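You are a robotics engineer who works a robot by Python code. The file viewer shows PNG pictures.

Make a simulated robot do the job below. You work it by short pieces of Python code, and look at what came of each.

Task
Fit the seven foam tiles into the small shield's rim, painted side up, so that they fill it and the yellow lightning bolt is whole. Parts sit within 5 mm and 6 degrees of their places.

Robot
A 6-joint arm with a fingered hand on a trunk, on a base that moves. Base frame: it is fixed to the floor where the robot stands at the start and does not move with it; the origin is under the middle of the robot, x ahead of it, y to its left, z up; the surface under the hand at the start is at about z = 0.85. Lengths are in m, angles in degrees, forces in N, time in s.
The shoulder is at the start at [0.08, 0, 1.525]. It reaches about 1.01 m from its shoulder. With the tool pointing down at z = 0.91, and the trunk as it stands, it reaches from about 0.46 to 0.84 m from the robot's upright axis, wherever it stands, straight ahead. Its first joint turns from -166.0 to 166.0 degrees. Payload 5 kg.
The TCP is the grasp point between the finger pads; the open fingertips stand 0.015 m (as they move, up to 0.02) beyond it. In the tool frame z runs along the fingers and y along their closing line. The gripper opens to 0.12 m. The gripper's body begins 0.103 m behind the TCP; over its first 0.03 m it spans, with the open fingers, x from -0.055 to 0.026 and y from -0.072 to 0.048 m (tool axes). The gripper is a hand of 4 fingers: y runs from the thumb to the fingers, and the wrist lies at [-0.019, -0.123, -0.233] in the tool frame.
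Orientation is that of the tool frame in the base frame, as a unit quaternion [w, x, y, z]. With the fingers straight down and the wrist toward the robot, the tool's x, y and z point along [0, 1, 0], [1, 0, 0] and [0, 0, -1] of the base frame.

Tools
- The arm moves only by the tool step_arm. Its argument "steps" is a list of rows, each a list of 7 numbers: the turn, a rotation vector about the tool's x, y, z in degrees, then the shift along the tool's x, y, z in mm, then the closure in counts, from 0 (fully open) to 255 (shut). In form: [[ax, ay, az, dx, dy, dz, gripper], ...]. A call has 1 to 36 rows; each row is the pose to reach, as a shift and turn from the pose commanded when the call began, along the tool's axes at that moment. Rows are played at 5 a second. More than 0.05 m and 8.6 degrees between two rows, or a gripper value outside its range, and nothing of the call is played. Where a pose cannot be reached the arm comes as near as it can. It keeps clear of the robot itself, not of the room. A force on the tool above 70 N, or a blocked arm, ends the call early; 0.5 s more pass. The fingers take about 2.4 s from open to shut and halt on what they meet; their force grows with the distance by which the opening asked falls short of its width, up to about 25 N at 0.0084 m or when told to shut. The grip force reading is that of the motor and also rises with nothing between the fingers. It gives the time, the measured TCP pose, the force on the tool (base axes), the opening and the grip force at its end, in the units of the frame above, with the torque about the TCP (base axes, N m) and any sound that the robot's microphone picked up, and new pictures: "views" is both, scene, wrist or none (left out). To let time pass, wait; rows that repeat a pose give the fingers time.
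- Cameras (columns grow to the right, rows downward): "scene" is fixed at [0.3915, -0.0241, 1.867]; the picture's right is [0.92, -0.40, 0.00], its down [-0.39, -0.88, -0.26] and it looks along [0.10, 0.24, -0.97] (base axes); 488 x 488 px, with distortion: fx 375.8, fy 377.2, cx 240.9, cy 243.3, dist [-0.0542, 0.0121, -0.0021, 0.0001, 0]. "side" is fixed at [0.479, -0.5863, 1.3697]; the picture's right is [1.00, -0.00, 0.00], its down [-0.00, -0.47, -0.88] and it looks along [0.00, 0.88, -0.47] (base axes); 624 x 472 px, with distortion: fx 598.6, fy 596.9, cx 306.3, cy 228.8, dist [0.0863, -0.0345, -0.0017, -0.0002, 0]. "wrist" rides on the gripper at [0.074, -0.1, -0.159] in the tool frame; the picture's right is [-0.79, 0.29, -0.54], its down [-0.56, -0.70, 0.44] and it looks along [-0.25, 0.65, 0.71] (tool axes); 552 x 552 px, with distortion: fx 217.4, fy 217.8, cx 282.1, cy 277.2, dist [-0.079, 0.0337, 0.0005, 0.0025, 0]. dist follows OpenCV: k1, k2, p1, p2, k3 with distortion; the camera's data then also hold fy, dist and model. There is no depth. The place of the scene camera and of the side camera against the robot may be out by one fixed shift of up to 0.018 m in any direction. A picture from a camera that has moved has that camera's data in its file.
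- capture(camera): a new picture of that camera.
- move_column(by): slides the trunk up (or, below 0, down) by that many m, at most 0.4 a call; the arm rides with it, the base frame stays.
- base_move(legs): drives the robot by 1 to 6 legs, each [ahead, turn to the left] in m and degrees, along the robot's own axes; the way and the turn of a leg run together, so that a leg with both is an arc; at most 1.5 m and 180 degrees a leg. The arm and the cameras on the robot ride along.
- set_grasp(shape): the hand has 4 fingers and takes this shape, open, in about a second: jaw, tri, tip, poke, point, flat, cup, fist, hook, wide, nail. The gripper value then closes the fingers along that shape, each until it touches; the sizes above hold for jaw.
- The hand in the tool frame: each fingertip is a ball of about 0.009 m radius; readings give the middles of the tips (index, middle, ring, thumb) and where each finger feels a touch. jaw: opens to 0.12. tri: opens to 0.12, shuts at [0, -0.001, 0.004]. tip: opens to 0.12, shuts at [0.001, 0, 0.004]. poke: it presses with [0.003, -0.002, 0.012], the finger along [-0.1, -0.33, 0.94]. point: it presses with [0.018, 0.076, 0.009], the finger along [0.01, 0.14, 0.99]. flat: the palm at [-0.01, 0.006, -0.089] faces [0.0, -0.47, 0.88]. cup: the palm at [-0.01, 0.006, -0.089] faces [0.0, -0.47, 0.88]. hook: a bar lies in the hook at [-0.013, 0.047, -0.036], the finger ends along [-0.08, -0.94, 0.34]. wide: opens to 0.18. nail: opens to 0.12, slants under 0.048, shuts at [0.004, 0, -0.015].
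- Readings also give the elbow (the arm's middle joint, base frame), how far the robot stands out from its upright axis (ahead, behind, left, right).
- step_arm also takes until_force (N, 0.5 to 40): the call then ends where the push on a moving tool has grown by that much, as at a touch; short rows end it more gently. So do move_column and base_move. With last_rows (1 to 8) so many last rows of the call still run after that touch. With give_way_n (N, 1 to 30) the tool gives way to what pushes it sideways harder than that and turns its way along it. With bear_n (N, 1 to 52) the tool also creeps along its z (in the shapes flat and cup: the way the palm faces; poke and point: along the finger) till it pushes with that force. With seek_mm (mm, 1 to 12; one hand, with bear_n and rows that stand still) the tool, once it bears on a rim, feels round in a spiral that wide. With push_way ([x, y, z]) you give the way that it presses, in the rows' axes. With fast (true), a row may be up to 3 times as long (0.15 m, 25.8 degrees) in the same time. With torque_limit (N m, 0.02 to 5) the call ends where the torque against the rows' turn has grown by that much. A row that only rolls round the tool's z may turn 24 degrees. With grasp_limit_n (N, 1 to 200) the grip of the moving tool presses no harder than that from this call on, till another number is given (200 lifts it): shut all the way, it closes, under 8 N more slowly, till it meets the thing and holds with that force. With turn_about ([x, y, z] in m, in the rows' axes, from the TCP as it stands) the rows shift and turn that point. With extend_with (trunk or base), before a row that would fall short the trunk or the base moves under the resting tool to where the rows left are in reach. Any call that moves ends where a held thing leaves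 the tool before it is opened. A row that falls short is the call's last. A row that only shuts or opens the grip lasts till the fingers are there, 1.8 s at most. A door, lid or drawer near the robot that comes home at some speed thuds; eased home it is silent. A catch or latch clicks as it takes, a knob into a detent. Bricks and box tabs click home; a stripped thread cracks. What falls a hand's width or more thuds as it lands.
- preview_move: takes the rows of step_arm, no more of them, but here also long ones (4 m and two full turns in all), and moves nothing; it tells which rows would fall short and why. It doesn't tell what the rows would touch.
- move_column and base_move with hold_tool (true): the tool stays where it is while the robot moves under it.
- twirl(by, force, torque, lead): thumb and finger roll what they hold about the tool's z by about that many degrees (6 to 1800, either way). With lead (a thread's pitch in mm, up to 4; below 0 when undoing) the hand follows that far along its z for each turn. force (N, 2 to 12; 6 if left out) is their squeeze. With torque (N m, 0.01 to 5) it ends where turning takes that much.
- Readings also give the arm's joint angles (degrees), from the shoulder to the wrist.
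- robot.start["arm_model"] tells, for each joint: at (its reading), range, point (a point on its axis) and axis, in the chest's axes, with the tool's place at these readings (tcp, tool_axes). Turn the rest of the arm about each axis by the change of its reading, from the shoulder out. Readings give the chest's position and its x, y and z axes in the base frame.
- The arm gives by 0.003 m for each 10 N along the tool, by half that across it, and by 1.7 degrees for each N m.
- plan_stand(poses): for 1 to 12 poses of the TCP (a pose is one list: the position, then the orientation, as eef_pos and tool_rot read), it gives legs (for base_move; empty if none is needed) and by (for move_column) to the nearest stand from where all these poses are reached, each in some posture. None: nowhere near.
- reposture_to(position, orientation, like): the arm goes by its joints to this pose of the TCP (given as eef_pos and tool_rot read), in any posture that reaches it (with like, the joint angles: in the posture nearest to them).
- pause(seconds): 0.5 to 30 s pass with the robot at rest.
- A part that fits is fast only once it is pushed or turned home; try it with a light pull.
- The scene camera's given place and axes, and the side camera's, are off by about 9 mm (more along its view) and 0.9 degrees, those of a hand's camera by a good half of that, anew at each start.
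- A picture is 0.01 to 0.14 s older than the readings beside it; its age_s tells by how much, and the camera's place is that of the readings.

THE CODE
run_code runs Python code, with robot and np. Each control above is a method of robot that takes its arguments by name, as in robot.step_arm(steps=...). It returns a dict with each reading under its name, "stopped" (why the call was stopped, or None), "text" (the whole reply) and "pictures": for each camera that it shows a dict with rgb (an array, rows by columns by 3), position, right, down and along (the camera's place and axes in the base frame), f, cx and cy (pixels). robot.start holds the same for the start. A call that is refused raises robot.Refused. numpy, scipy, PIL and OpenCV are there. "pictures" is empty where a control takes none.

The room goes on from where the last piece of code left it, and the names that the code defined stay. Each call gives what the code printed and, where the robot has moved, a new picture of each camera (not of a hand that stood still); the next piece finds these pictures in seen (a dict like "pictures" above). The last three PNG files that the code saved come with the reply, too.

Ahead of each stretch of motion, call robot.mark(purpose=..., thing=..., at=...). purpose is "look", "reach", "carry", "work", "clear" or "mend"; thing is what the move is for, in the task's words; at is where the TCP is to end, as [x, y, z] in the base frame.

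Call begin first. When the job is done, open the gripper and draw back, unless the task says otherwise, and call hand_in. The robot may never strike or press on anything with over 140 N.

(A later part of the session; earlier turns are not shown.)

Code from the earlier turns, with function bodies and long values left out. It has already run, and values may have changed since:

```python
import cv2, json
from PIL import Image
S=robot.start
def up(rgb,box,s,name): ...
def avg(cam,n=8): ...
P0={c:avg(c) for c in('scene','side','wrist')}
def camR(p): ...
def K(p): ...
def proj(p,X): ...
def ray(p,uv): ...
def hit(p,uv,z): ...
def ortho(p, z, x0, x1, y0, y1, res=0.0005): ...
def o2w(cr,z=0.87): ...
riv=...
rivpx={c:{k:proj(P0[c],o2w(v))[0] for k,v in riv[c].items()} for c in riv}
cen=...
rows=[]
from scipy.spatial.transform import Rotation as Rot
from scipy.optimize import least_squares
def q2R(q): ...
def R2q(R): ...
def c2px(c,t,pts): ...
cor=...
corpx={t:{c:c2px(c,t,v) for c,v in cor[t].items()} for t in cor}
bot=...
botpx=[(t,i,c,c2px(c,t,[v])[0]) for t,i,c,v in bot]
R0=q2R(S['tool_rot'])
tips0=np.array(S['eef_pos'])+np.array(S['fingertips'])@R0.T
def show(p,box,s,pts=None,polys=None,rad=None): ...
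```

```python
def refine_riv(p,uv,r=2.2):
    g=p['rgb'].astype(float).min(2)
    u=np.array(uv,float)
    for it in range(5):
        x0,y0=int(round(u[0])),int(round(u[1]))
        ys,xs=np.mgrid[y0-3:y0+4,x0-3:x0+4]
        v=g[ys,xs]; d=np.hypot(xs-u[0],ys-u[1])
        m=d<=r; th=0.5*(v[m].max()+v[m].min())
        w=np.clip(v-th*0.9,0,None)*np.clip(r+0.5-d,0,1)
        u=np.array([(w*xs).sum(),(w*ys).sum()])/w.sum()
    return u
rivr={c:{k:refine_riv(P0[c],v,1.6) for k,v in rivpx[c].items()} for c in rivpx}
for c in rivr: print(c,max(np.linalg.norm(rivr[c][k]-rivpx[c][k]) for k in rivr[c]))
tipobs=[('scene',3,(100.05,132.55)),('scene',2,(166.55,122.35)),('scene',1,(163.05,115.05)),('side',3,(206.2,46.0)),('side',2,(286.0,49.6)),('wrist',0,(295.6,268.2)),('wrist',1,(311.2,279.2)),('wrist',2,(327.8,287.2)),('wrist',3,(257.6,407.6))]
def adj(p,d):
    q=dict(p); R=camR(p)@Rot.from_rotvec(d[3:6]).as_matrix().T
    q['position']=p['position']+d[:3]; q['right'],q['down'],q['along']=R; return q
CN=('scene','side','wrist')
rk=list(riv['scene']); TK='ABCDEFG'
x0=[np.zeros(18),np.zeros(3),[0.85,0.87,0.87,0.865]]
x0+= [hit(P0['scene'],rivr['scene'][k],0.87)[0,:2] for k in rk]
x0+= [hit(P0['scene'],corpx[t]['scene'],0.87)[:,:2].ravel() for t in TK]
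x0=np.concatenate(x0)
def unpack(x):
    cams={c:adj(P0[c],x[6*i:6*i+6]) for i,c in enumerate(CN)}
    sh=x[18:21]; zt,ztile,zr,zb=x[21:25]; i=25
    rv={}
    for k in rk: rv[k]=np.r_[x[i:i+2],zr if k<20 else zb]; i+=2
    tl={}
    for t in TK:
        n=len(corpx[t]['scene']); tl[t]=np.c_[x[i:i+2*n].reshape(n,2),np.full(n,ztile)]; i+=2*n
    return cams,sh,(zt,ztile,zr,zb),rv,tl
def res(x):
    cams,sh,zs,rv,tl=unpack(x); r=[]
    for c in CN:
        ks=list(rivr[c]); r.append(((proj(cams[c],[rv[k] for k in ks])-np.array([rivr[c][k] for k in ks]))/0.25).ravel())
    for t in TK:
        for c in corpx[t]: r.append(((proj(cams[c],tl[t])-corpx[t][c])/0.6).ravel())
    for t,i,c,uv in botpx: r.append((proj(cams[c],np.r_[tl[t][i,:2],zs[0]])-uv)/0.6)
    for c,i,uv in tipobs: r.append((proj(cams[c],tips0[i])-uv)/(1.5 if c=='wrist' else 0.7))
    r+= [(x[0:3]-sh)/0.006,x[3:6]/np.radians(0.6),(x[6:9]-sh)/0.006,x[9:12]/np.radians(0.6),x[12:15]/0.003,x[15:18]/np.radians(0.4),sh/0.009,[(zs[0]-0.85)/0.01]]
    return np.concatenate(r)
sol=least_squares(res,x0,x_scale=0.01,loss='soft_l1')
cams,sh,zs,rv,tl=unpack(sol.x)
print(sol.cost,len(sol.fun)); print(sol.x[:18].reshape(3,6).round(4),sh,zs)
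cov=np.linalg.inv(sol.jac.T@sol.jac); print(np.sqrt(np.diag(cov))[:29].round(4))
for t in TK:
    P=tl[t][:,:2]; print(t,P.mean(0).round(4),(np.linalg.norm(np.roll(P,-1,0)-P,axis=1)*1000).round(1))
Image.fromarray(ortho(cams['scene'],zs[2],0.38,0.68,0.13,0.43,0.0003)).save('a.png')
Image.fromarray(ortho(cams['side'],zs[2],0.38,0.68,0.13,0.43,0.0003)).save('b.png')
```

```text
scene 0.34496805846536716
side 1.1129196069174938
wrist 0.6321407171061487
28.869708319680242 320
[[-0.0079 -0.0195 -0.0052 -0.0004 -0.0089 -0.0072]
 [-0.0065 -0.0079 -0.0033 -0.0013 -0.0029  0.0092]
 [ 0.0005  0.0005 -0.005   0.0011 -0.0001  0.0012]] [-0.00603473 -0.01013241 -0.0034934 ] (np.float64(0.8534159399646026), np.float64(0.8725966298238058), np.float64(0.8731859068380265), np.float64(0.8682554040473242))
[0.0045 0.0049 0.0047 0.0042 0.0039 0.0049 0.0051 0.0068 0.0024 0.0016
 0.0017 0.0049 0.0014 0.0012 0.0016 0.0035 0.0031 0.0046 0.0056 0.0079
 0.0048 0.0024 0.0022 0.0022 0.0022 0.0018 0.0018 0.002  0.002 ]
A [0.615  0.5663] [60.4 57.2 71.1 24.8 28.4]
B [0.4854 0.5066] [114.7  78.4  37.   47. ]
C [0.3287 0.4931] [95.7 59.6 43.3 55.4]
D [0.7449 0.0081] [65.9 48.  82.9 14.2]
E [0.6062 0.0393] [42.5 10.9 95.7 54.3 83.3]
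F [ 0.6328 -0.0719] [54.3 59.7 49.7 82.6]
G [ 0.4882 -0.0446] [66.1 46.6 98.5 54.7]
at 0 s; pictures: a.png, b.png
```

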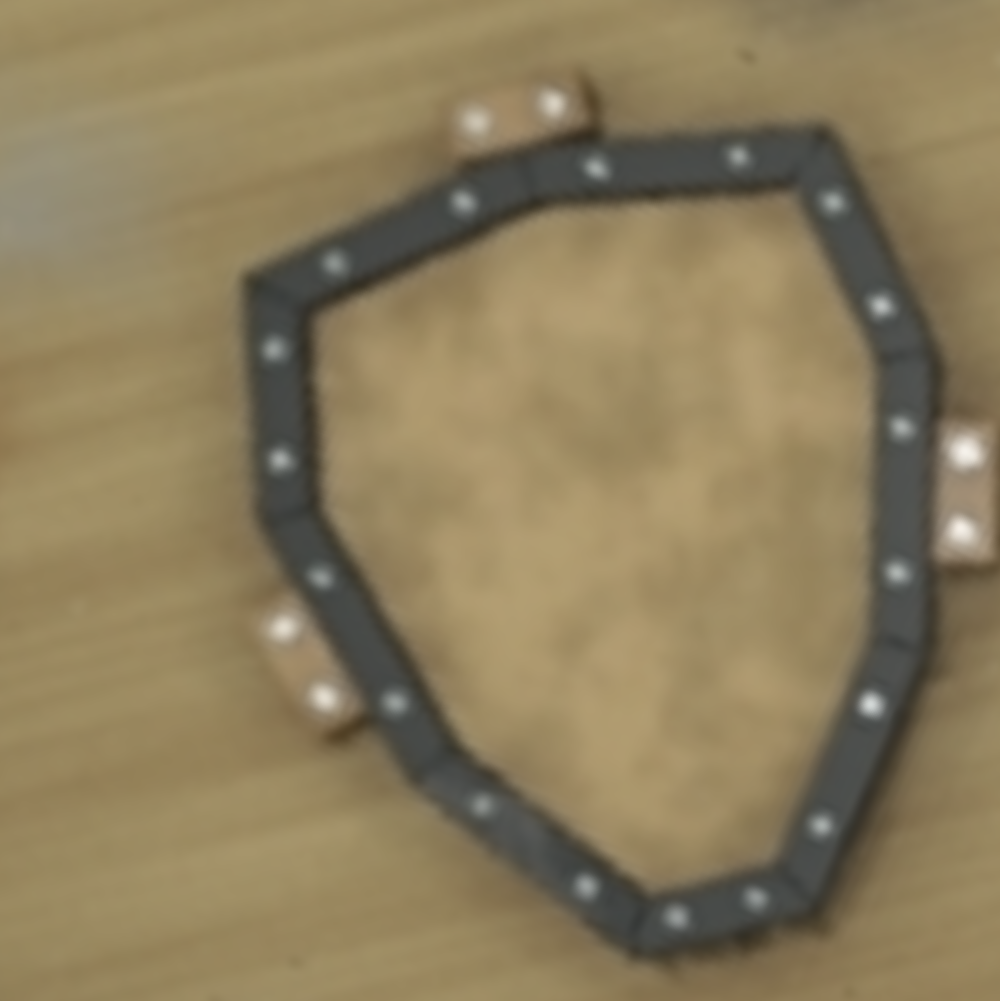

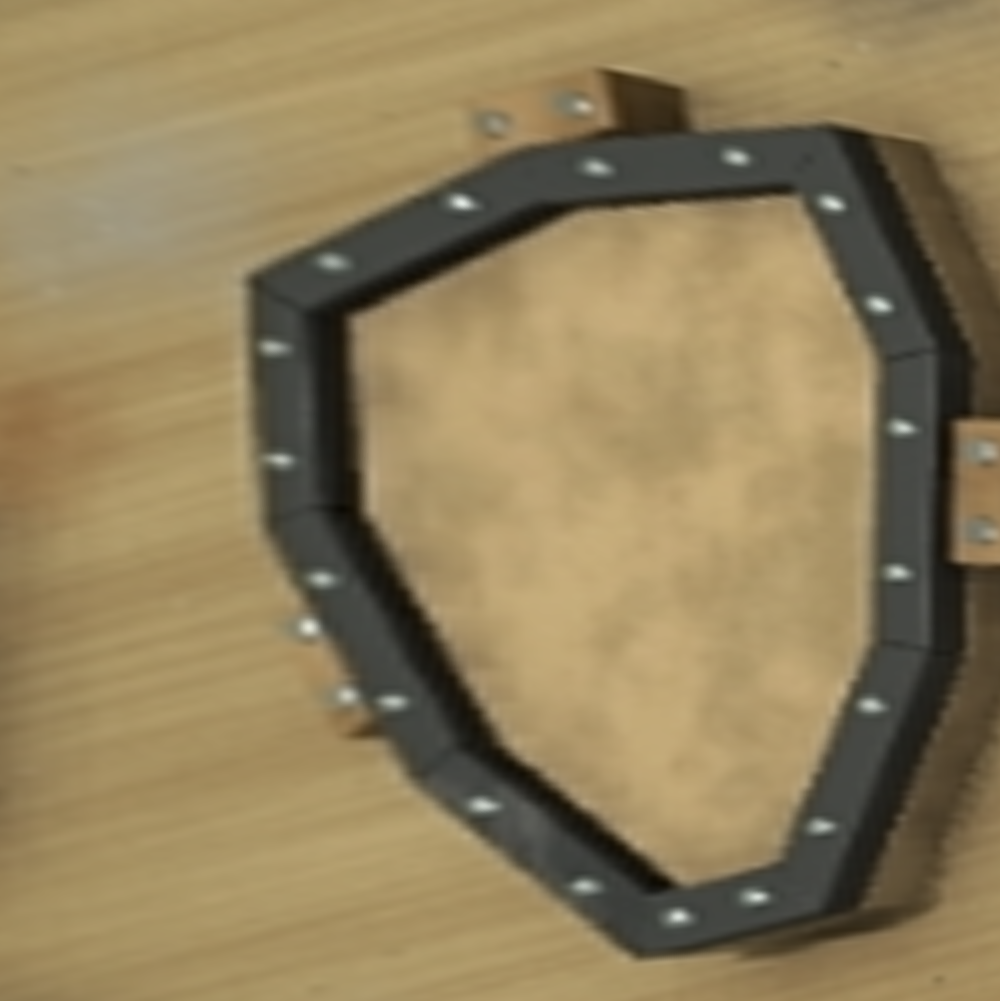

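```python
rimpx=np.array([(312,312),(537,203),(798,187),(877,358),(872,642),(778,868),(648,902),(455,745),(320,508)],float)
rim=np.c_[0.68-rimpx[:,1]*0.0003,0.43-rimpx[:,0]*0.0003]
def area(P): return 0.5*np.sum(P[:,0]*np.roll(P[:,1],-1)-P[:,1]*np.roll(P[:,0],-1))
def ccw(P): return P if area(P)>0 else P[::-1].copy()
def centroid(P):
    c=P[:,0]*np.roll(P[:,1],-1)-P[:,1]*np.roll(P[:,0],-1)
    return ((P+np.roll(P,-1,0))*c[:,None]).sum(0)/(3*c.sum())
def angs(P):
    a=np.roll(P,1,0)-P;b=np.roll(P,-1,0)-P
    return np.degrees(np.arccos((a*b).sum(1)/np.linalg.norm(a,axis=1)/np.linalg.norm(b,axis=1)))
def lens(P): return np.linalg.norm(np.roll(P,-1,0)-P,axis=1)
rim=ccw(rim); T={t:ccw(tl[t][:,:2]) for t in TK}
print('rim',area(rim)*1e6,lens(rim).sum()*1e3,(lens(rim)*1e3).round(1),angs(rim).round(1))
for t in TK: print(t,round(area(T[t])*1e6),(lens(T[t])*1e3).round(1),angs(T[t]).round(1))
A=sum(area(T[t]) for t in TK); L=sum(lens(T[t]).sum() for t in TK); print(A*1e6,L*1e3,(area(rim)-A)/L*1e3)
rows=[]
for t in TK:
    c=centroid(T[t]); cam=cams['wrist'] if t in 'ABC' else cams['side']
    im=ortho(cam,zs[1],c[0]-0.07,c[0]+0.07,c[1]-0.07,c[1]+0.07,0.00035)[:400,:400].copy()
    pp=np.c_[(c[1]+0.07-T[t][:,1])/0.00035,(c[0]+0.07-T[t][:,0])/0.00035]
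    for i,q in enumerate(pp): cv2.putText(im,str(i),(int(q[0]),int(q[1])),0,0.6,(0,255,255),1)
    cv2.putText(im,t,(10,30),0,1,(255,255,255),2)
    rows.append(im)
rows.append(np.zeros_like(im))
Image.fromarray(np.vstack([np.hstack(rows[:4]),np.hstack(rows[4:])])).save('a.png')
```

```text
rim 27445.769999999986 624.2290350945095 [81.8 74.6 40.3 73.4 85.2 56.5 78.4 75.  58.8] [152.7 158.8 126.2 127.2 158.4 154.2 111.3 157.7 113.5]
A 3529 [24.8 71.1 57.2 60.4 28.4] [164.8 110.7  67.1 111.6  85.7]
B 3629 [ 37.   78.4 114.7  47. ] [126.8 126.6  40.7  66. ]
C 3553 [43.3 59.6 95.7 55.4] [114.4 119.6  59.6  66.4]
D 2101 [82.9 48.  65.9 14.2] [111.2  55.1 101.6  92.2]
E 4692 [54.3 95.7 10.9 42.5 83.3] [111.9  68.9 121.  151.   87.2]
F 3558 [49.7 59.7 54.3 82.6] [ 87.2  93.4 111.6  67.8]
G 3935 [98.5 46.6 66.1 54.7] [ 66.   77.3 106.6 110.1]
24996.282569836327 1783.132297676785 1.3736992108521957
at 0 s; pictures: a.png
```

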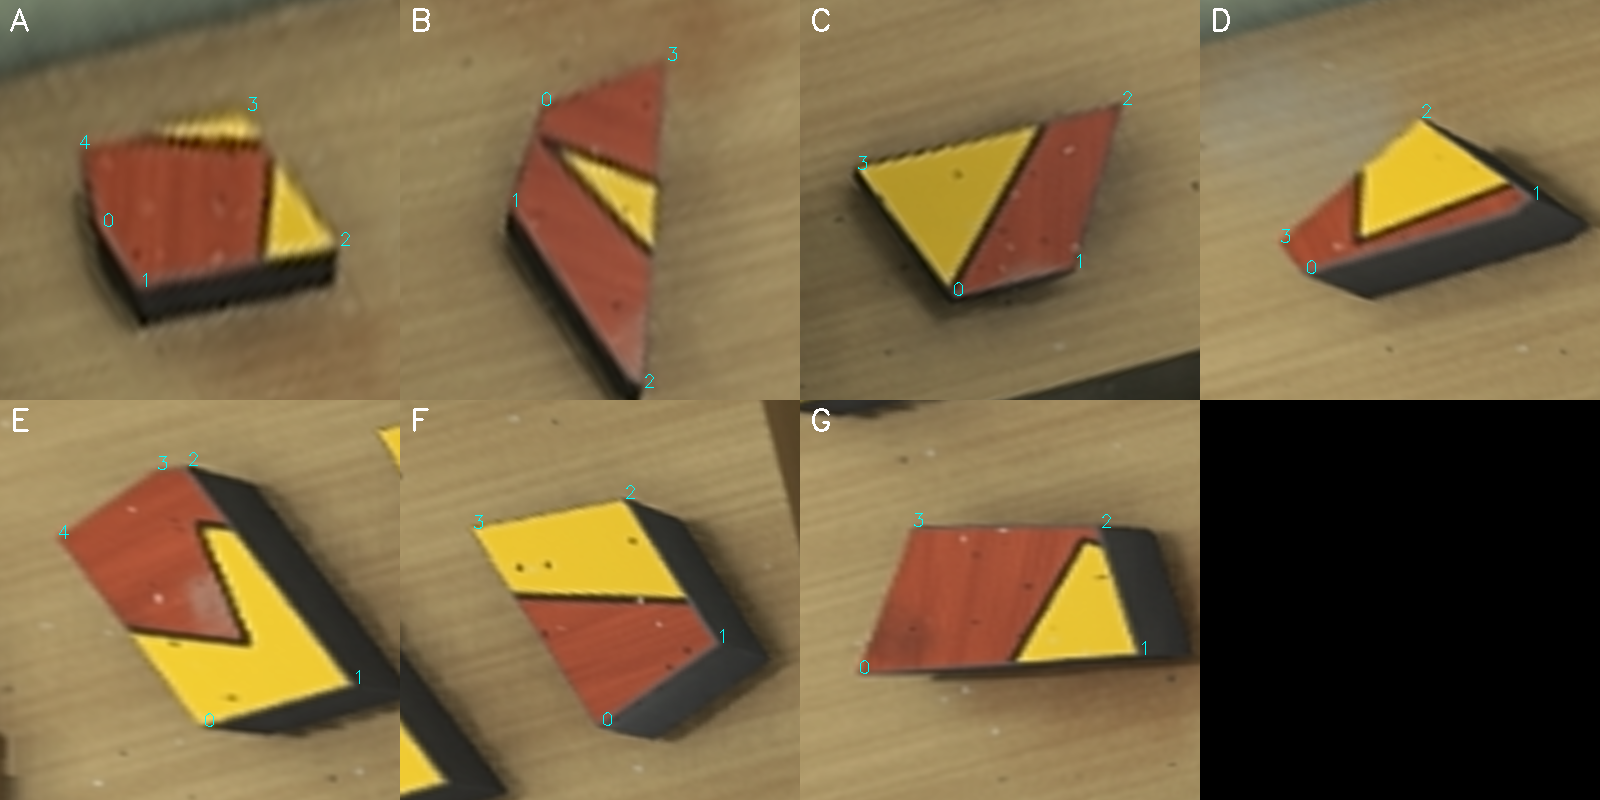

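```python
# rim ccw idx: 0=V8,1=V7,2=V6,3=V5,4=V4,5=V3,6=V2,7=V1,8=V0
def R2(a): return np.array([[np.cos(a),-np.sin(a)],[np.sin(a),np.cos(a)]])
def edge(P,i):
    a=P[i];b=P[(i+1)%len(P)];d=(b-a)/np.linalg.norm(b-a);return a,b,d,np.array([d[1],-d[0]])  # outward normal
rimc=[('B',0,2),('B',1,3),('B',3,1),('A',0,1),('A',4,0),('C',1,4),('E',2,4),('E',3,5),('F',0,0),('G',3,8),('G',2,7),('D',3,5),('D',0,6)]
pairs=[('A',1,'B',2),('C',0,'B',2),('A',2,'C',3),('A',3,'F',1),('C',2,'E',1),('F',2,'E',0),('F',3,'G',0),('E',4,'G',0),('E',4,'D',2),('G',1,'D',1)]
def place(x):
    return {t:(T[t]-centroid(T[t]))@R2(x[3*i+2]).T+x[3*i:3*i+2] for i,t in enumerate(TK)}
def gaps(x):
    Q=place(x); gr=[];gp=[]
    for t,i,j in rimc:
        a,b,d,n=edge(rim,j); p,q,_,_=edge(Q[t],i); gr.append([-(p-a)@n,-(q-a)@n])
    for t,i,u,j in pairs:
        if lens(Q[t])[i]>lens(Q[u])[j]: t,i,u,j=u,j,t,i
        a,b,d,n=edge(Q[u],j); p,q,_,_=edge(Q[t],i); gp.append([(p-a)@n,(q-a)@n])
    return np.array(gr),np.array(gp)
xi=[]
for t in TK:
    tt,i,j=max([r for r in rimc if r[0]==t],key=lambda r:lens(T[t])[r[1]])
    a,b,d,n=edge(rim,j); p,q,e,_=edge(T[t],i); th=np.arctan2(d[1],d[0])-np.arctan2(e[1],e[0])
    xi+=list((a+b)/2-R2(th)@((p+q)/2-centroid(T[t])))+[th]
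def rr(x):
    gr,gp=gaps(x); return np.r_[(gr-x[21]).ravel(),(gp-x[22]).ravel()]*1000
s2=least_squares(rr,np.r_[xi,0.001,0.002],x_scale=0.01,loss='soft_l1')
gr,gp=gaps(s2.x); print(s2.x[21:]); print((gr*1e3).round(1).tolist(),(gp*1e3).round(1).tolist())
goal={t:s2.x[3*i:3*i+3].copy() for i,t in enumerate(TK)}
for t in TK: goal[t][2]=(goal[t][2]+np.pi)%(2*np.pi)-np.pi; print(t,centroid(T[t]).round(4),goal[t][:2].round(4),np.degrees(goal[t][2]).round(1))
def render_sol():
    res_=0.0003; im=ortho(cams['scene'],zs[2],0.38,0.68,0.13,0.43,res_)[:1000,:1000].copy()
    X,Y=np.meshgrid(0.68-np.arange(1000)*res_,0.43-np.arange(1000)*res_,indexing='ij')
    for t in TK:
        c=centroid(T[t]); cam=cams['wrist'] if t in 'ABC' else cams['side']
        W=(np.stack([X,Y],-1)-goal[t][:2])@R2(goal[t][2])+c
        uv=proj(cam,np.dstack([W,np.full_like(X,zs[1])])).astype(np.float32)
        src=cv2.remap(cam['rgb'],uv[...,0],uv[...,1],cv2.INTER_CUBIC)
        Q=(T[t]-c)@R2(goal[t][2]).T+goal[t][:2]
        m=np.zeros((1000,1000),np.uint8); cv2.fillPoly(m,[np.c_[(0.43-Q[:,1])/res_,(0.68-Q[:,0])/res_].round().astype(np.int32)],1)
        im[m>0]=src[m>0]
        cv2.putText(im,t,(int((0.43-goal[t][1])/res_),int((0.68-goal[t][0])/res_)),0,1,(0,0,255),2)
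    return im
Image.fromarray(render_sol()).save('a.png')
```

```text
[0.00081221 0.00321765]
[[0.4, 0.2], [1.4, 1.9], [1.4, 1.6], [1.5, 0.1], [-0.2, 1.3], [1.4, -0.6], [0.2, -0.3], [1.3, 1.5], [0.2, 1.2], [-0.0, 1.5], [1.4, -0.6], [0.7, 0.8], [0.4, 1.4]] [[3.1, 3.0], [3.8, 3.5], [2.4, 3.6], [3.5, 2.6], [3.2, 3.8], [3.3, 3.1], [3.0, 3.2], [3.1, 3.2], [3.5, 3.0], [2.5, 3.8]]
A [0.6162 0.5597] [0.4759 0.2623] 15.6
B [0.4819 0.5032] [0.4451 0.2167] 121.3
C [0.3319 0.4935] [0.5122 0.2002] 13.6
D [0.7478 0.0024] [0.6065 0.2297] 166.0
E [0.5981 0.0364] [0.562  0.2144] -99.9
F [ 0.6323 -0.0706] [0.5248 0.2902] -95.2
G [ 0.4866 -0.0437] [0.5763 0.2979] 24.2
at 0 s; pictures: a.png
```

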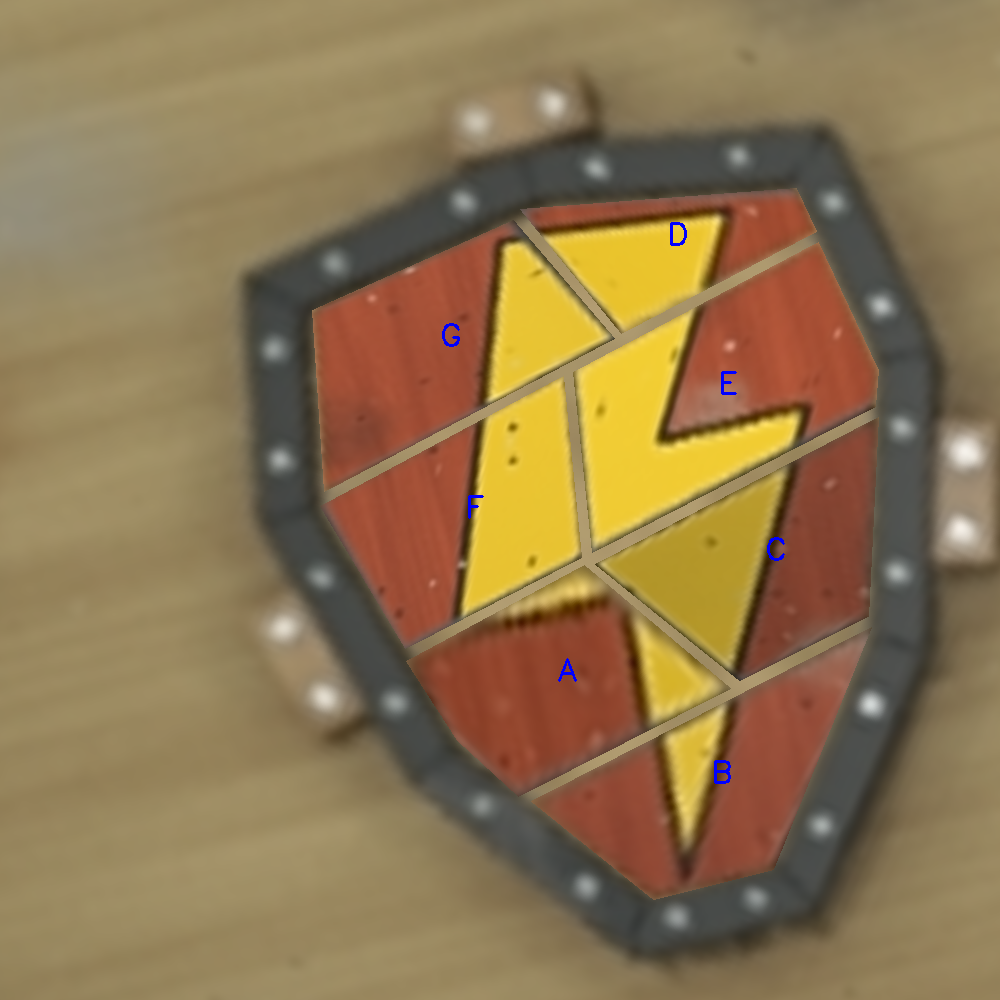

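```python
AM=S['arm_model']; JP=np.array(AM['point']); JA=np.array(AM['axis']); J0=np.array(AM['at']); JR=np.array(AM['range'])
TA0=np.array(AM['tool_axes']).T; TCP0=np.array(AM['tcp'])
JI=[0,1,3,4,5,6]
def rod(a,t):
    Kx=np.array([[0,-a[2],a[1]],[a[2],0,-a[0]],[-a[1],a[0],0]]); return np.eye(3)+np.sin(t)*Kx+(1-np.cos(t))*Kx@Kx
def fk(q,chest):
    R=np.eye(3);p=np.array(chest,float);pts=[];axs=[]
    for i in JI:
        a=JA[i]/np.linalg.norm(JA[i]); pts.append(R@JP[i]+p); axs.append(R@a)
        Ri=rod(a,np.radians(q[i]-J0[i])); p=p+R@(JP[i]-Ri@JP[i]); R=R@Ri
    return R@TCP0+p,R@TA0,np.array(pts),np.array(axs)
def ik(p,R,q0,chest,n=60):
    q=np.array(q0,float)
    for it in range(n):
        pp,RR,pts,axs=fk(q,chest)
        e=np.r_[p-pp,0.3*Rot.from_matrix(R@RR.T).as_rotvec()]
        if np.linalg.norm(e)<1e-4: break
        Jm=np.vstack([np.cross(axs,pp-pts).T,0.3*axs.T])
        dq=np.degrees(Jm.T@np.linalg.solve(Jm@Jm.T+1e-4*np.eye(6),e)); m=np.abs(dq).max()
        if m>20: dq*=20/m
        q[JI]+=dq; q=np.clip(q,JR[:,0],JR[:,1])
    return q,np.linalg.norm(e)
def Rdown(psi):
    a=np.radians(psi); y=np.array([np.cos(a),np.sin(a),0]); z=np.array([0,0,-1.]); return np.c_[np.cross(y,z),y,z]
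chest=np.array(S['chest position'])
print(fk(J0,chest)[2].round(3))
# table corners & wall corner
Image.fromarray(ortho(cams['scene'],zs[0],0.15,0.95,-0.25,0.75,0.0008)).save('a.png')
Image.fromarray(ortho(cams['wrist'],zs[0],0.15,0.95,-0.25,0.75,0.0008)).save('b.png')
Image.fromarray(ortho(cams['side'],zs[0],0.15,0.95,-0.25,0.75,0.0008)).save('c.png')
def sweep(p,chest,start=20):
    out={}
    q,e=ik(p,Rdown(start),[-20,40,0,60,0,-60,0],chest)
    for sgn in(1,-1):
        qq=q.copy()
        for ps in np.arange(start,start+sgn*260,sgn*10):
            qq,e=ik(p,Rdown(ps),qq,chest)
            if e>1e-3: break
            out[ps]=qq.copy()
    return out
for dz in(0,-0.1,-0.2):
  for t in TK:
    o=sweep(np.r_[centroid(T[t]),0.875],chest+[0,0,dz]); o2=sweep(np.r_[goal[t][:2],0.885],chest+[0,0,dz])
    print(dz,t,(min(o),max(o)) if o else None,(min(o2),max(o2)) if o2 else None)
```

```text
[[ 8.000e-02 -1.000e-03  1.630e+00]
 [ 8.000e-02 -1.000e-03  1.525e+00]
 [ 1.510e-01  2.010e-01  1.176e+00]
 [ 1.850e-01  2.990e-01  1.226e+00]
 [ 2.390e-01  4.530e-01  1.390e+00]
 [ 2.820e-01  4.530e-01  1.334e+00]]
0 A None (np.int64(-90), np.int64(200))
0 B (np.int64(-30), np.int64(110)) (np.int64(-80), np.int64(150))
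0 C (np.int64(-60), np.int64(170)) (np.int64(-100), np.int64(190))
0 D (np.int64(-70), np.int64(50)) (np.int64(-90), np.int64(120))
0 E (np.int64(-150), np.int64(140)) (np.int64(-120), np.int64(150))
0 F (np.int64(-130), np.int64(100)) (np.int64(-110), np.int64(160))
0 G (np.int64(-120), np.int64(120)) (np.int64(-80), np.int64(130))
-0.1 A (np.int64(0), np.int64(70)) (np.int64(-50), np.int64(130))
-0.1 B (np.int64(-50), np.int64(140)) (np.int64(-50), np.int64(120))
-0.1 C (np.int64(-40), np.int64(230)) (np.int64(-60), np.int64(120))
-0.1 D (np.int64(-100), np.int64(80)) (np.int64(-90), np.int64(160))
-0.1 E (np.int64(-90), np.int64(110)) (np.int64(-70), np.int64(130))
-0.1 F (np.int64(-110), np.int64(160)) (np.int64(-60), np.int64(140))
-0.1 G (np.int64(-90), np.int64(80)) (np.int64(-80), np.int64(160))
-0.2 A (np.int64(-20), np.int64(90)) (np.int64(-30), np.int64(100))
-0.2 B (np.int64(-50), np.int64(160)) (np.int64(-30), np.int64(90))
-0.2 C (np.int64(-10), np.int64(150)) (np.int64(-40), np.int64(90))
-0.2 D (np.int64(-110), np.int64(100)) (np.int64(-50), np.int64(110))
-0.2 E (np.int64(-70), np.int64(80)) (np.int64(-50), np.int64(100))
-0.2 F (np.int64(-80), np.int64(80)) (np.int64(-40), np.int64(110))
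-0.2 G (np.int64(-60), np.int64(50)) (np.int64(-50), np.int64(120))
at 0 s; pictures: a.png, b.png, c.png
```

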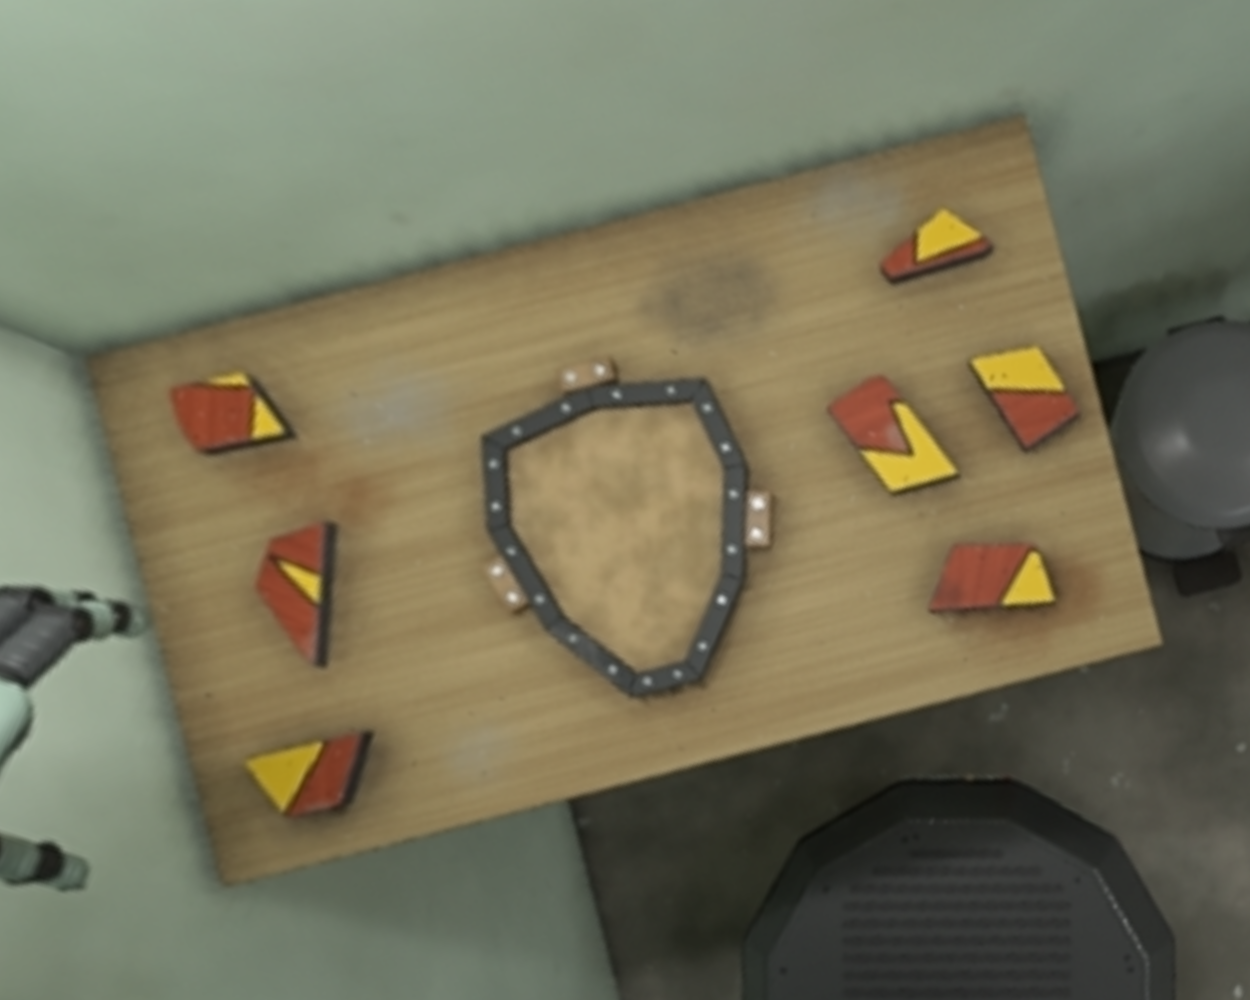

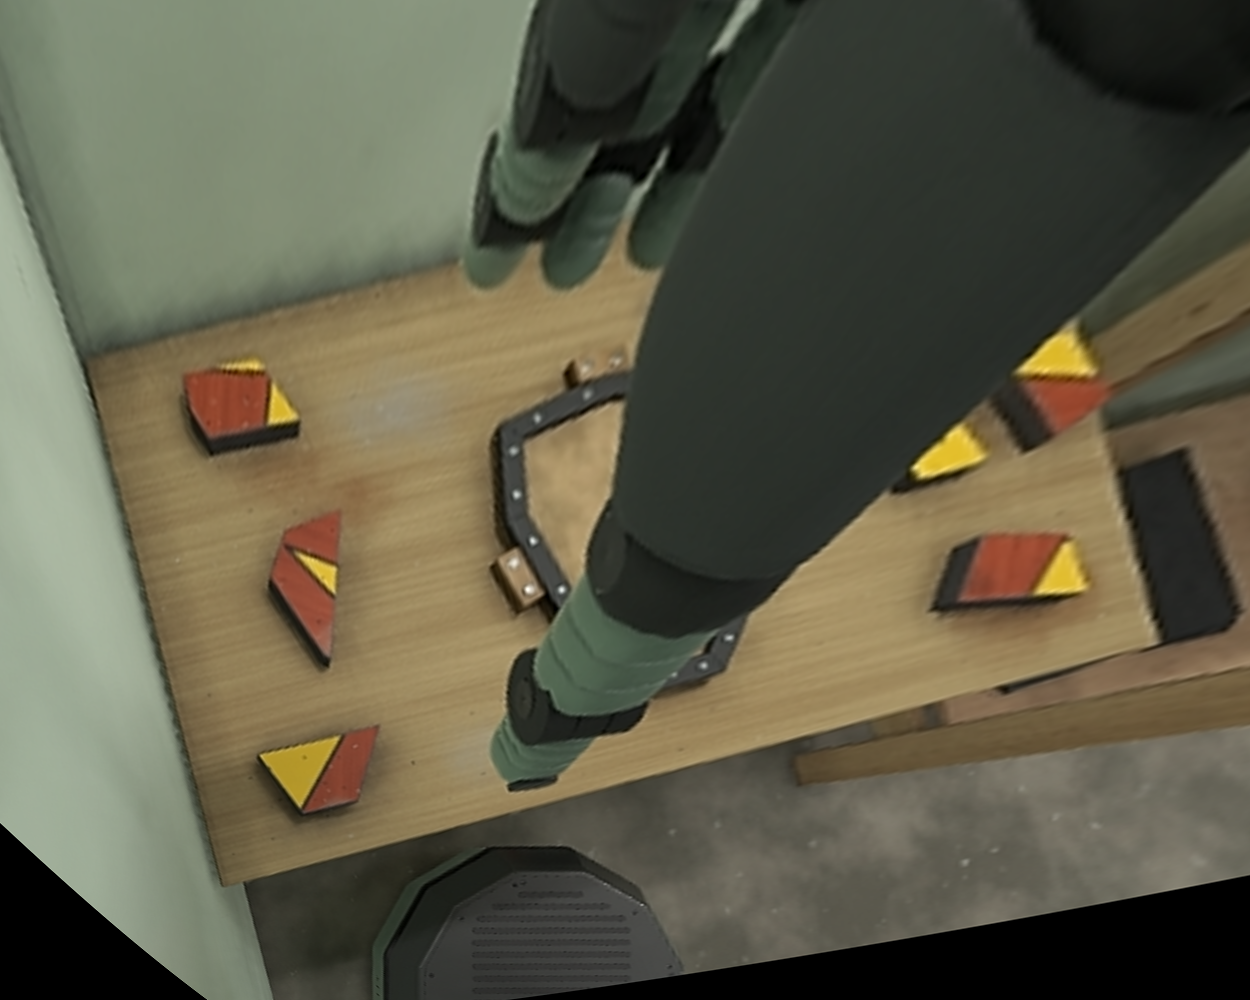

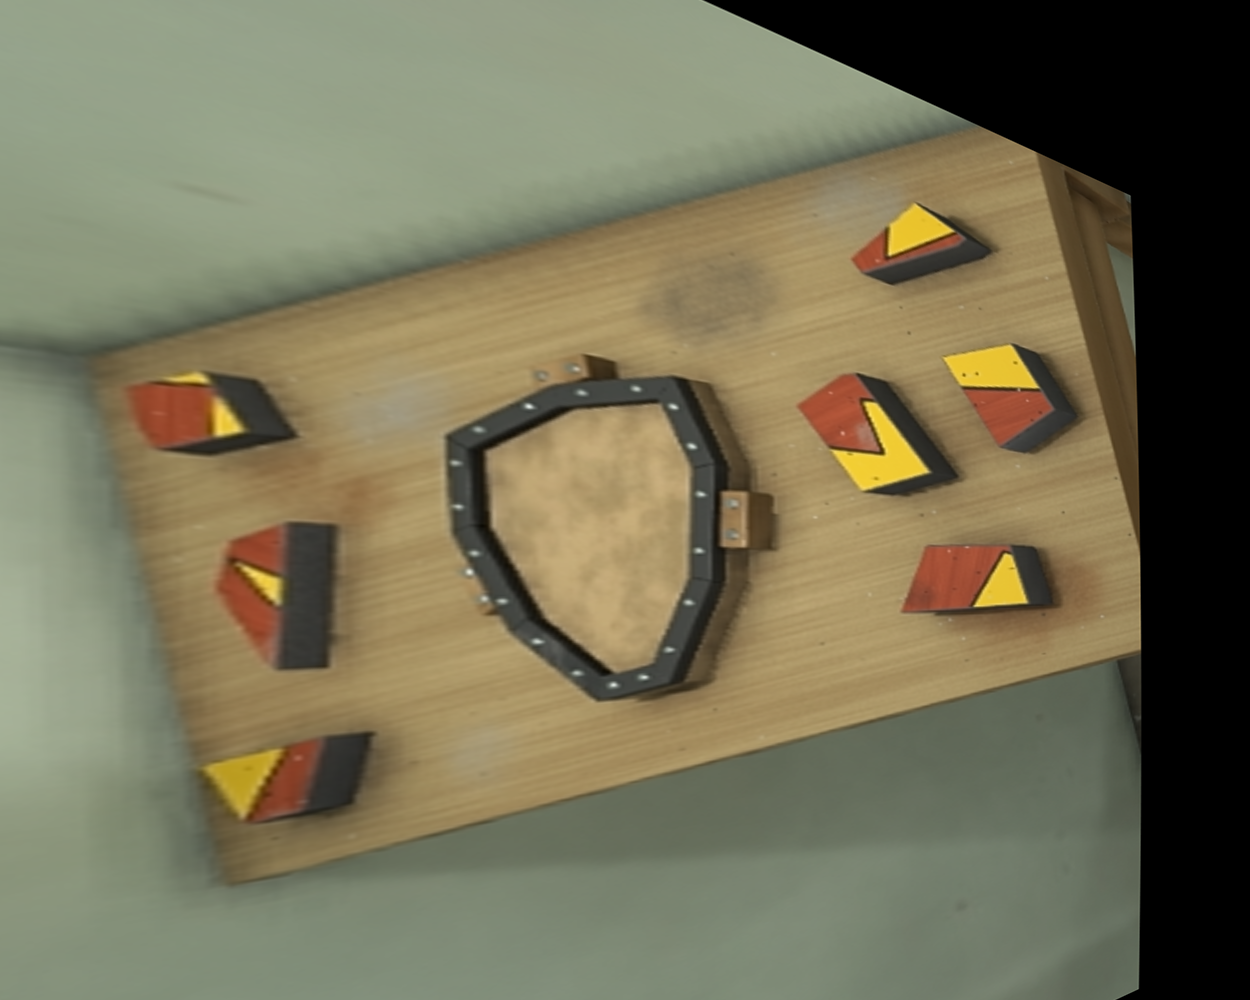

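```python
nb=np.array([np.cos(np.radians(14.4)),np.sin(np.radians(14.4)),0]); nl=np.array([-nb[1],nb[0],0]); WB,WL=0.815,0.497
def seedik(p,R,chest):
    best=None
    az=np.degrees(np.arctan2(p[1],p[0]-0.08)); psi=np.degrees(np.arctan2(R[1,1],R[0,1])); rel=(psi-az+180)%360-180
    for q7 in(-rel*0.9,-rel*0.6):
        q,e=ik(p,R,[-az,30,0,60,0,-80,q7],chest,100)
        if best is None or e<best[1]: best=(q,e)
    return best
def rep(name,p,psi,dzs=(0.036,0,-0.05,-0.1,-0.15)):
    for dz in dzs:
        q,e=seedik(np.array(p),Rdown(psi),chest+[0,0,dz]); pts=fk(q,chest+[0,0,dz])[2]
        print(name,psi,dz,q.round(0),'err %.3f'%e,'wrist-wall %.3f %.3f elbow-left %.3f'%(WB-pts[4]@nb,WL-pts[4]@nl,WL-pts[2]@nl))
for t,ps in dict(C=13,B=72.2,A=11,D=-50,G=2,E=36,F=121.8).items():
    rep(t+' pick',np.r_[centroid(T[t]),0.867],ps,(0.036,0,-0.05,-0.1))
    rep(t+' put ',np.r_[goal[t][:2],0.90],round(ps+np.degrees(goal[t][2]),1),(0.036,0,-0.05,-0.1))
Image.fromarray(show(cams['scene'],(0,20,200,160),6,[cams['wrist']['position'],fk(J0,chest)[2][4],fk(J0,chest)[2][5]],rad=0.04)).save('a.png')
Image.fromarray(show(cams['side'],(0,0,320,130),4,[fk(J0,chest)[2][2]],rad=0.04)).save('b.png')
```

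```text
C pick 13 0.036 [-73.  14.   0.  70. -34. -67.  69.] err 0.000 wrist-wall 0.494 0.118 elbow-left 0.403
C pick 13 0 [-73.  13.   0.  78. -33. -73.  65.] err 0.000 wrist-wall 0.494 0.118 elbow-left 0.408
C pick 13 -0.05 [-73.  13.   0.  86. -32. -80.  60.] err 0.000 wrist-wall 0.494 0.118 elbow-left 0.410
C pick 13 -0.1 [-73.  13.   0.  94. -31. -87.  56.] err 0.000 wrist-wall 0.494 0.118 elbow-left 0.405
C put  26.6 0.036 [-21.  -4.   0.  97.   4. -56.  -6.] err 0.000 wrist-wall 0.385 0.475 elbow-left 0.516
C put  26.6 0 [-21.  -4.   0. 103.   4. -62.  -6.] err 0.000 wrist-wall 0.385 0.475 elbow-left 0.516
C put  26.6 -0.05 [-21.  -3.   0. 110.   3. -71.  -5.] err 0.000 wrist-wall 0.385 0.475 elbow-left 0.515
C put  26.6 -0.1 [-21.  -1.   0. 117.   3. -79.  -5.] err 0.000 wrist-wall 0.385 0.475 elbow-left 0.514
B pick 72.2 0.036 [-45.  27.   0.  50.  23. -45. -39.] err 0.000 wrist-wall 0.272 0.244 elbow-left 0.407
B pick 72.2 0 [-45.  25.   0.  60.  20. -52. -35.] err 0.000 wrist-wall 0.272 0.244 elbow-left 0.413
B pick 72.2 -0.05 [-45.  24.   0.  70.  18. -61. -32.] err 0.000 wrist-wall 0.272 0.244 elbow-left 0.417
B pick 72.2 -0.1 [-45.  24.   0.  78.  17. -69. -29.] err 0.000 wrist-wall 0.272 0.244 elbow-left 0.417
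B put  193.5 0.036 [ -29.   26.    0.   56.   10. -115. -163.] err 0.024 wrist-wall 0.207 0.380 elbow-left 0.463
B put  193.5 0 [ -29.   25.    0.   65.   11. -115. -161.] err 0.075 wrist-wall 0.205 0.381 elbow-left 0.465
B put  193.5 -0.05 [ -29.   26.    0.   75.   13. -115. -159.] err 0.145 wrist-wall 0.202 0.383 elbow-left 0.466
B put  193.5 -0.1 [ -28.   28.    0.   84.   16. -115. -155.] err 0.219 wrist-wall 0.199 0.388 elbow-left 0.465
A pick 11 0.036 [-51.  44.   0.  24. -26. -41.  52.] err 0.070 wrist-wall 0.246 0.153 elbow-left 0.332
A pick 11 0 [-51.  46.   0.  25. -28. -44.  53.] err 0.046 wrist-wall 0.233 0.144 elbow-left 0.327
A pick 11 -0.05 [-51.  48.   0.  27. -29. -49.  53.] err 0.016 wrist-wall 0.218 0.132 elbow-left 0.322
A pick 11 -0.1 [-51.  50.   0.  30. -29. -54.  52.] err 0.000 wrist-wall 0.203 0.120 elbow-left 0.316
A put  26.6 0.036 [-33.  -4.   0.  97.  -5. -56.   8.] err 0.000 wrist-wall 0.405 0.406 elbow-left 0.515
A put  26.6 0 [-33.  -4.   0. 103.  -4. -63.   7.] err 0.000 wrist-wall 0.405 0.406 elbow-left 0.515
A put  26.6 -0.05 [-33.  -3.   0. 111.  -4. -71.   6.] err 0.000 wrist-wall 0.405 0.406 elbow-left 0.513
A put  26.6 -0.1 [-33.  -1.   0. 118.  -4. -79.   6.] err 0.000 wrist-wall 0.405 0.406 elbow-left 0.508
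D pick -50 0.036 [ -8.  38.   0.  31. -39. -54.  78.] err 0.000 wrist-wall 0.161 0.578 elbow-left 0.547
D pick -50 0 [ -8.  33.   0.  45. -35. -62.  71.] err 0.000 wrist-wall 0.161 0.578 elbow-left 0.544
D pick -50 -0.05 [ -8.  31.   0.  58. -33. -71.  64.] err 0.000 wrist-wall 0.161 0.578 elbow-left 0.543
D pick -50 -0.1 [ -8.  30.   0.  68. -32. -78.  60.] err 0.000 wrist-wall 0.161 0.578 elbow-left 0.542
D put  116.0 0.036 [ -12.   44.    0.   24.   36.  -81. -114.] err 0.000 wrist-wall 0.127 0.542 elbow-left 0.530
D put  116.0 0 [ -12.   39.    0.   41.   36.  -90. -107.] err 0.000 wrist-wall 0.127 0.542 elbow-left 0.529
D put  116.0 -0.05 [ -12.   36.    0.   54.   36.  -99. -101.] err 0.000 wrist-wall 0.127 0.542 elbow-left 0.528
D put  116.0 -0.1 [ -12.   36.    0.   63.   37. -106.  -96.] err 0.000 wrist-wall 0.127 0.542 elbow-left 0.528
G pick 2 0.036 [ 13. -12.   0.  99.  12. -52. -19.] err 0.000 wrist-wall 0.479 0.653 elbow-left 0.497
G pick 2 0 [ 13. -12.   0. 106.  11. -58. -18.] err 0.000 wrist-wall 0.479 0.653 elbow-left 0.495
G pick 2 -0.05 [ 13. -12.   0. 114.  10. -66. -16.] err 0.000 wrist-wall 0.479 0.653 elbow-left 0.495
G pick 2 -0.1 [ 13. -11.   0. 121.   9. -74. -15.] err 0.000 wrist-wall 0.479 0.653 elbow-left 0.499
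G put  26.2 0.036 [-30.  11.   0.  80.  -3. -54.   5.] err 0.000 wrist-wall 0.299 0.396 elbow-left 0.487
G put  26.2 0 [-30.  11.   0.  86.  -3. -60.   4.] err 0.000 wrist-wall 0.299 0.396 elbow-left 0.487
G put  26.2 -0.05 [-30.  11.   0.  94.  -2. -68.   4.] err 0.000 wrist-wall 0.299 0.396 elbow-left 0.486
G put  26.2 -0.1 [-30.  13.   0. 100.  -2. -76.   4.] err 0.000 wrist-wall 0.299 0.396 elbow-left 0.484
E pick 36 0.036 [  7.   8.   0.  77.  28. -60. -51.] err 0.000 wrist-wall 0.334 0.674 elbow-left 0.553
E pick 36 0 [  7.   8.   0.  84.  27. -66. -48.] err 0.000 wrist-wall 0.334 0.674 elbow-left 0.551
E pick 36 -0.05 [  7.   8.   0.  93.  25. -73. -44.] err 0.000 wrist-wall 0.334 0.674 elbow-left 0.551
E pick 36 -0.1 [  7.   9.   0. 100.  24. -81. -41.] err 0.000 wrist-wall 0.334 0.674 elbow-left 0.553
E put  -63.9 0.036 [-38.  21.   0.  65. -36. -94. 102.] err 0.000 wrist-wall 0.261 0.313 elbow-left 0.446
E put  -63.9 0 [-38.  20.   0.  72. -37. -99.  98.] err 0.000 wrist-wall 0.261 0.313 elbow-left 0.448
E put  -63.9 -0.05 [ -38.   20.    0.   81.  -38. -106.   93.] err 0.000 wrist-wall 0.261 0.313 elbow-left 0.447
E put  -63.9 -0.1 [ -38.   21.    0.   87.  -39. -112.   87.] err 0.000 wrist-wall 0.261 0.313 elbow-left 0.445
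F pick 121.8 0.036 [  14.   42.    0.   28.   23.  -96. -139.] err 0.046 wrist-wall 0.206 0.811 elbow-left 0.663
F pick 121.8 0 [  14.   54.    0.    5.   24.  -88. -143.] err 0.032 wrist-wall 0.188 0.821 elbow-left 0.689
F pick 121.8 -0.05 [  15.   56.    0.    9.   25.  -93. -141.] err 0.003 wrist-wall 0.168 0.832 elbow-left 0.691
F pick 121.8 -0.1 [  15.   46.    0.   39.   26. -111. -133.] err 0.000 wrist-wall 0.165 0.834 elbow-left 0.672
F put  26.6 0.036 [-32.   4.   0.  88.  -4. -56.   7.] err 0.000 wrist-wall 0.350 0.391 elbow-left 0.497
F put  26.6 0 [-32.   4.   0.  95.  -4. -62.   7.] err 0.000 wrist-wall 0.350 0.391 elbow-left 0.497
F put  26.6 -0.05 [-32.   5.   0. 102.  -4. -70.   6.] err 0.000 wrist-wall 0.351 0.391 elbow-left 0.496
F put  26.6 -0.1 [-32.   6.   0. 109.  -4. -78.   5.] err 0.000 wrist-wall 0.351 0.391 elbow-left 0.492
at 0 s; pictures: a.png, b.png
```

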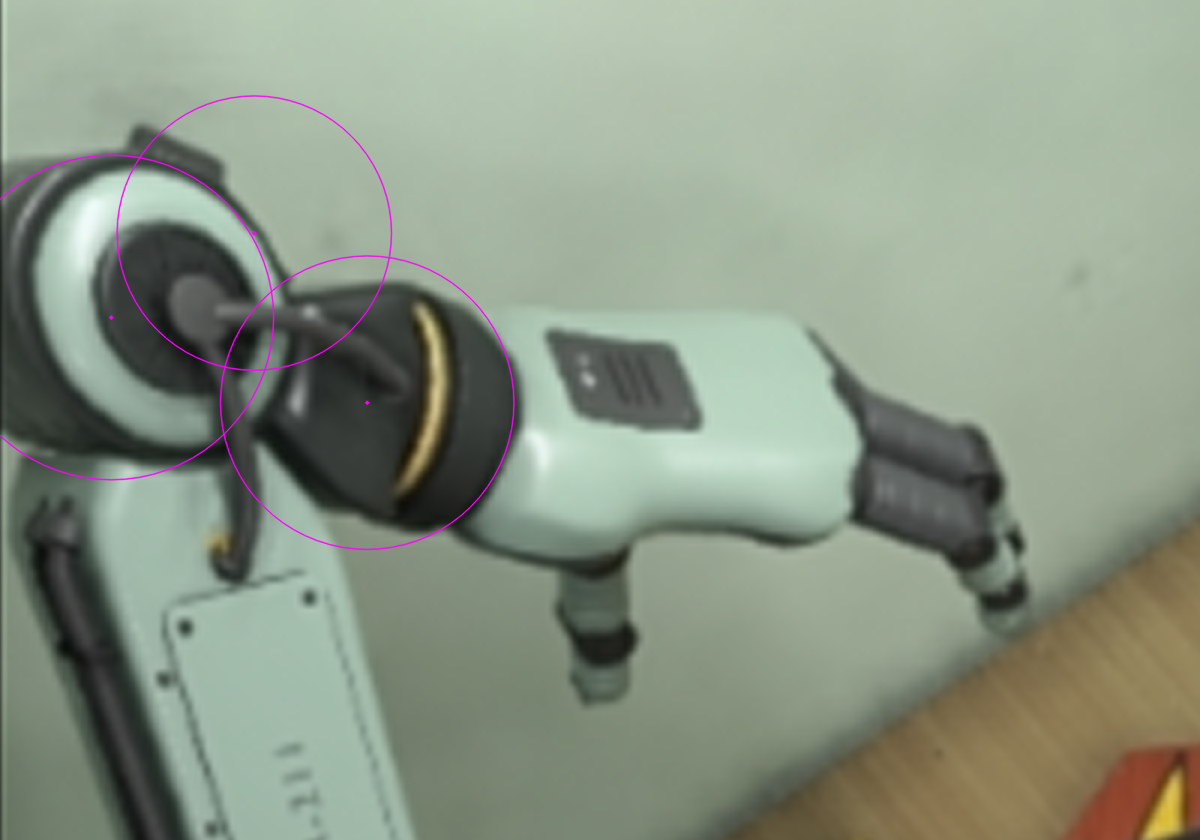

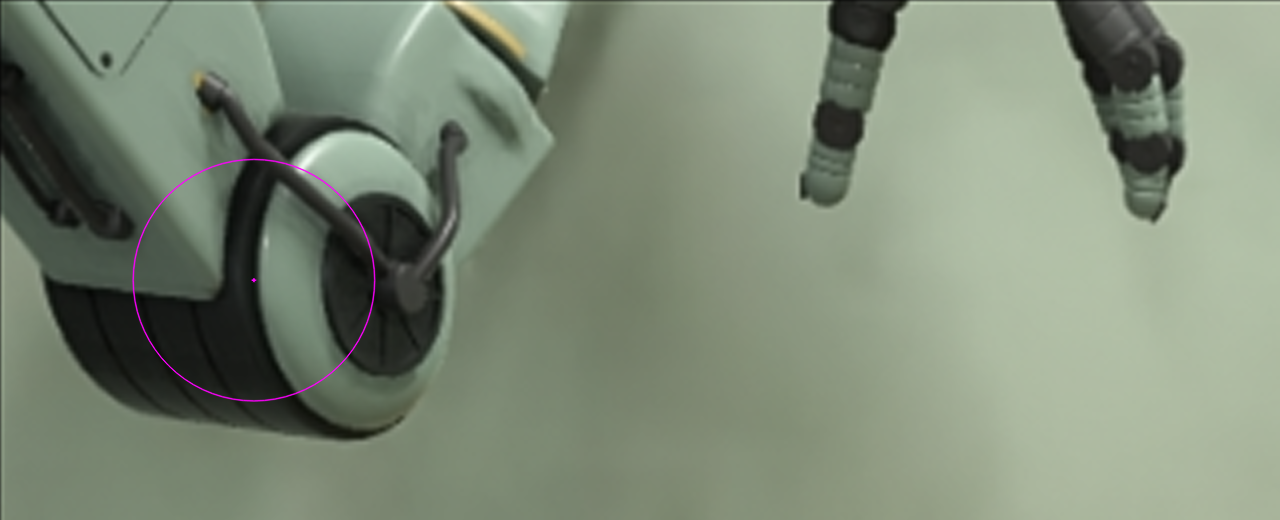

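```python
cn=np.array([0.666,0.682]); line=lambda c:[np.array([[c[0],c[1],z] for z in np.r_[np.linspace(0.853,1.3,12),np.linspace(1.3,0.853,12)]])]
a=show(cams['scene'],(200,0,260,110),8,None,line(cn)); b=show(cams['side'],(370,60,430,170),8,None,line(cn)); c=show(cams['wrist'],(175,120,235,230),8,None,line(cn))
Image.fromarray(np.hstack([a,b,c])).save('a.png')
for z in(1.32,1.34,1.36):
    X=hit(cams['scene'],[(140/6-0.4,20+127/6-0.4),(222/6-0.4,20+163/6-0.4)],z); print(z,(X@nl).round(3),((X-S['eef_pos'])@R0).round(3))
print(cn@nl[:2],cn@nb[:2])
```

```text
1.32 [0.511 0.483] [[ 0.116 -0.118 -0.164]
 [ 0.092 -0.099 -0.163]]
1.34 [0.487 0.46 ] [[ 0.093 -0.113 -0.183]
 [ 0.07  -0.094 -0.183]]
1.36 [0.463 0.437] [[ 0.069 -0.108 -0.203]
 [ 0.047 -0.09  -0.203]]
0.49494625103793316 0.8146828883580993
at 0 s; pictures: a.png
```

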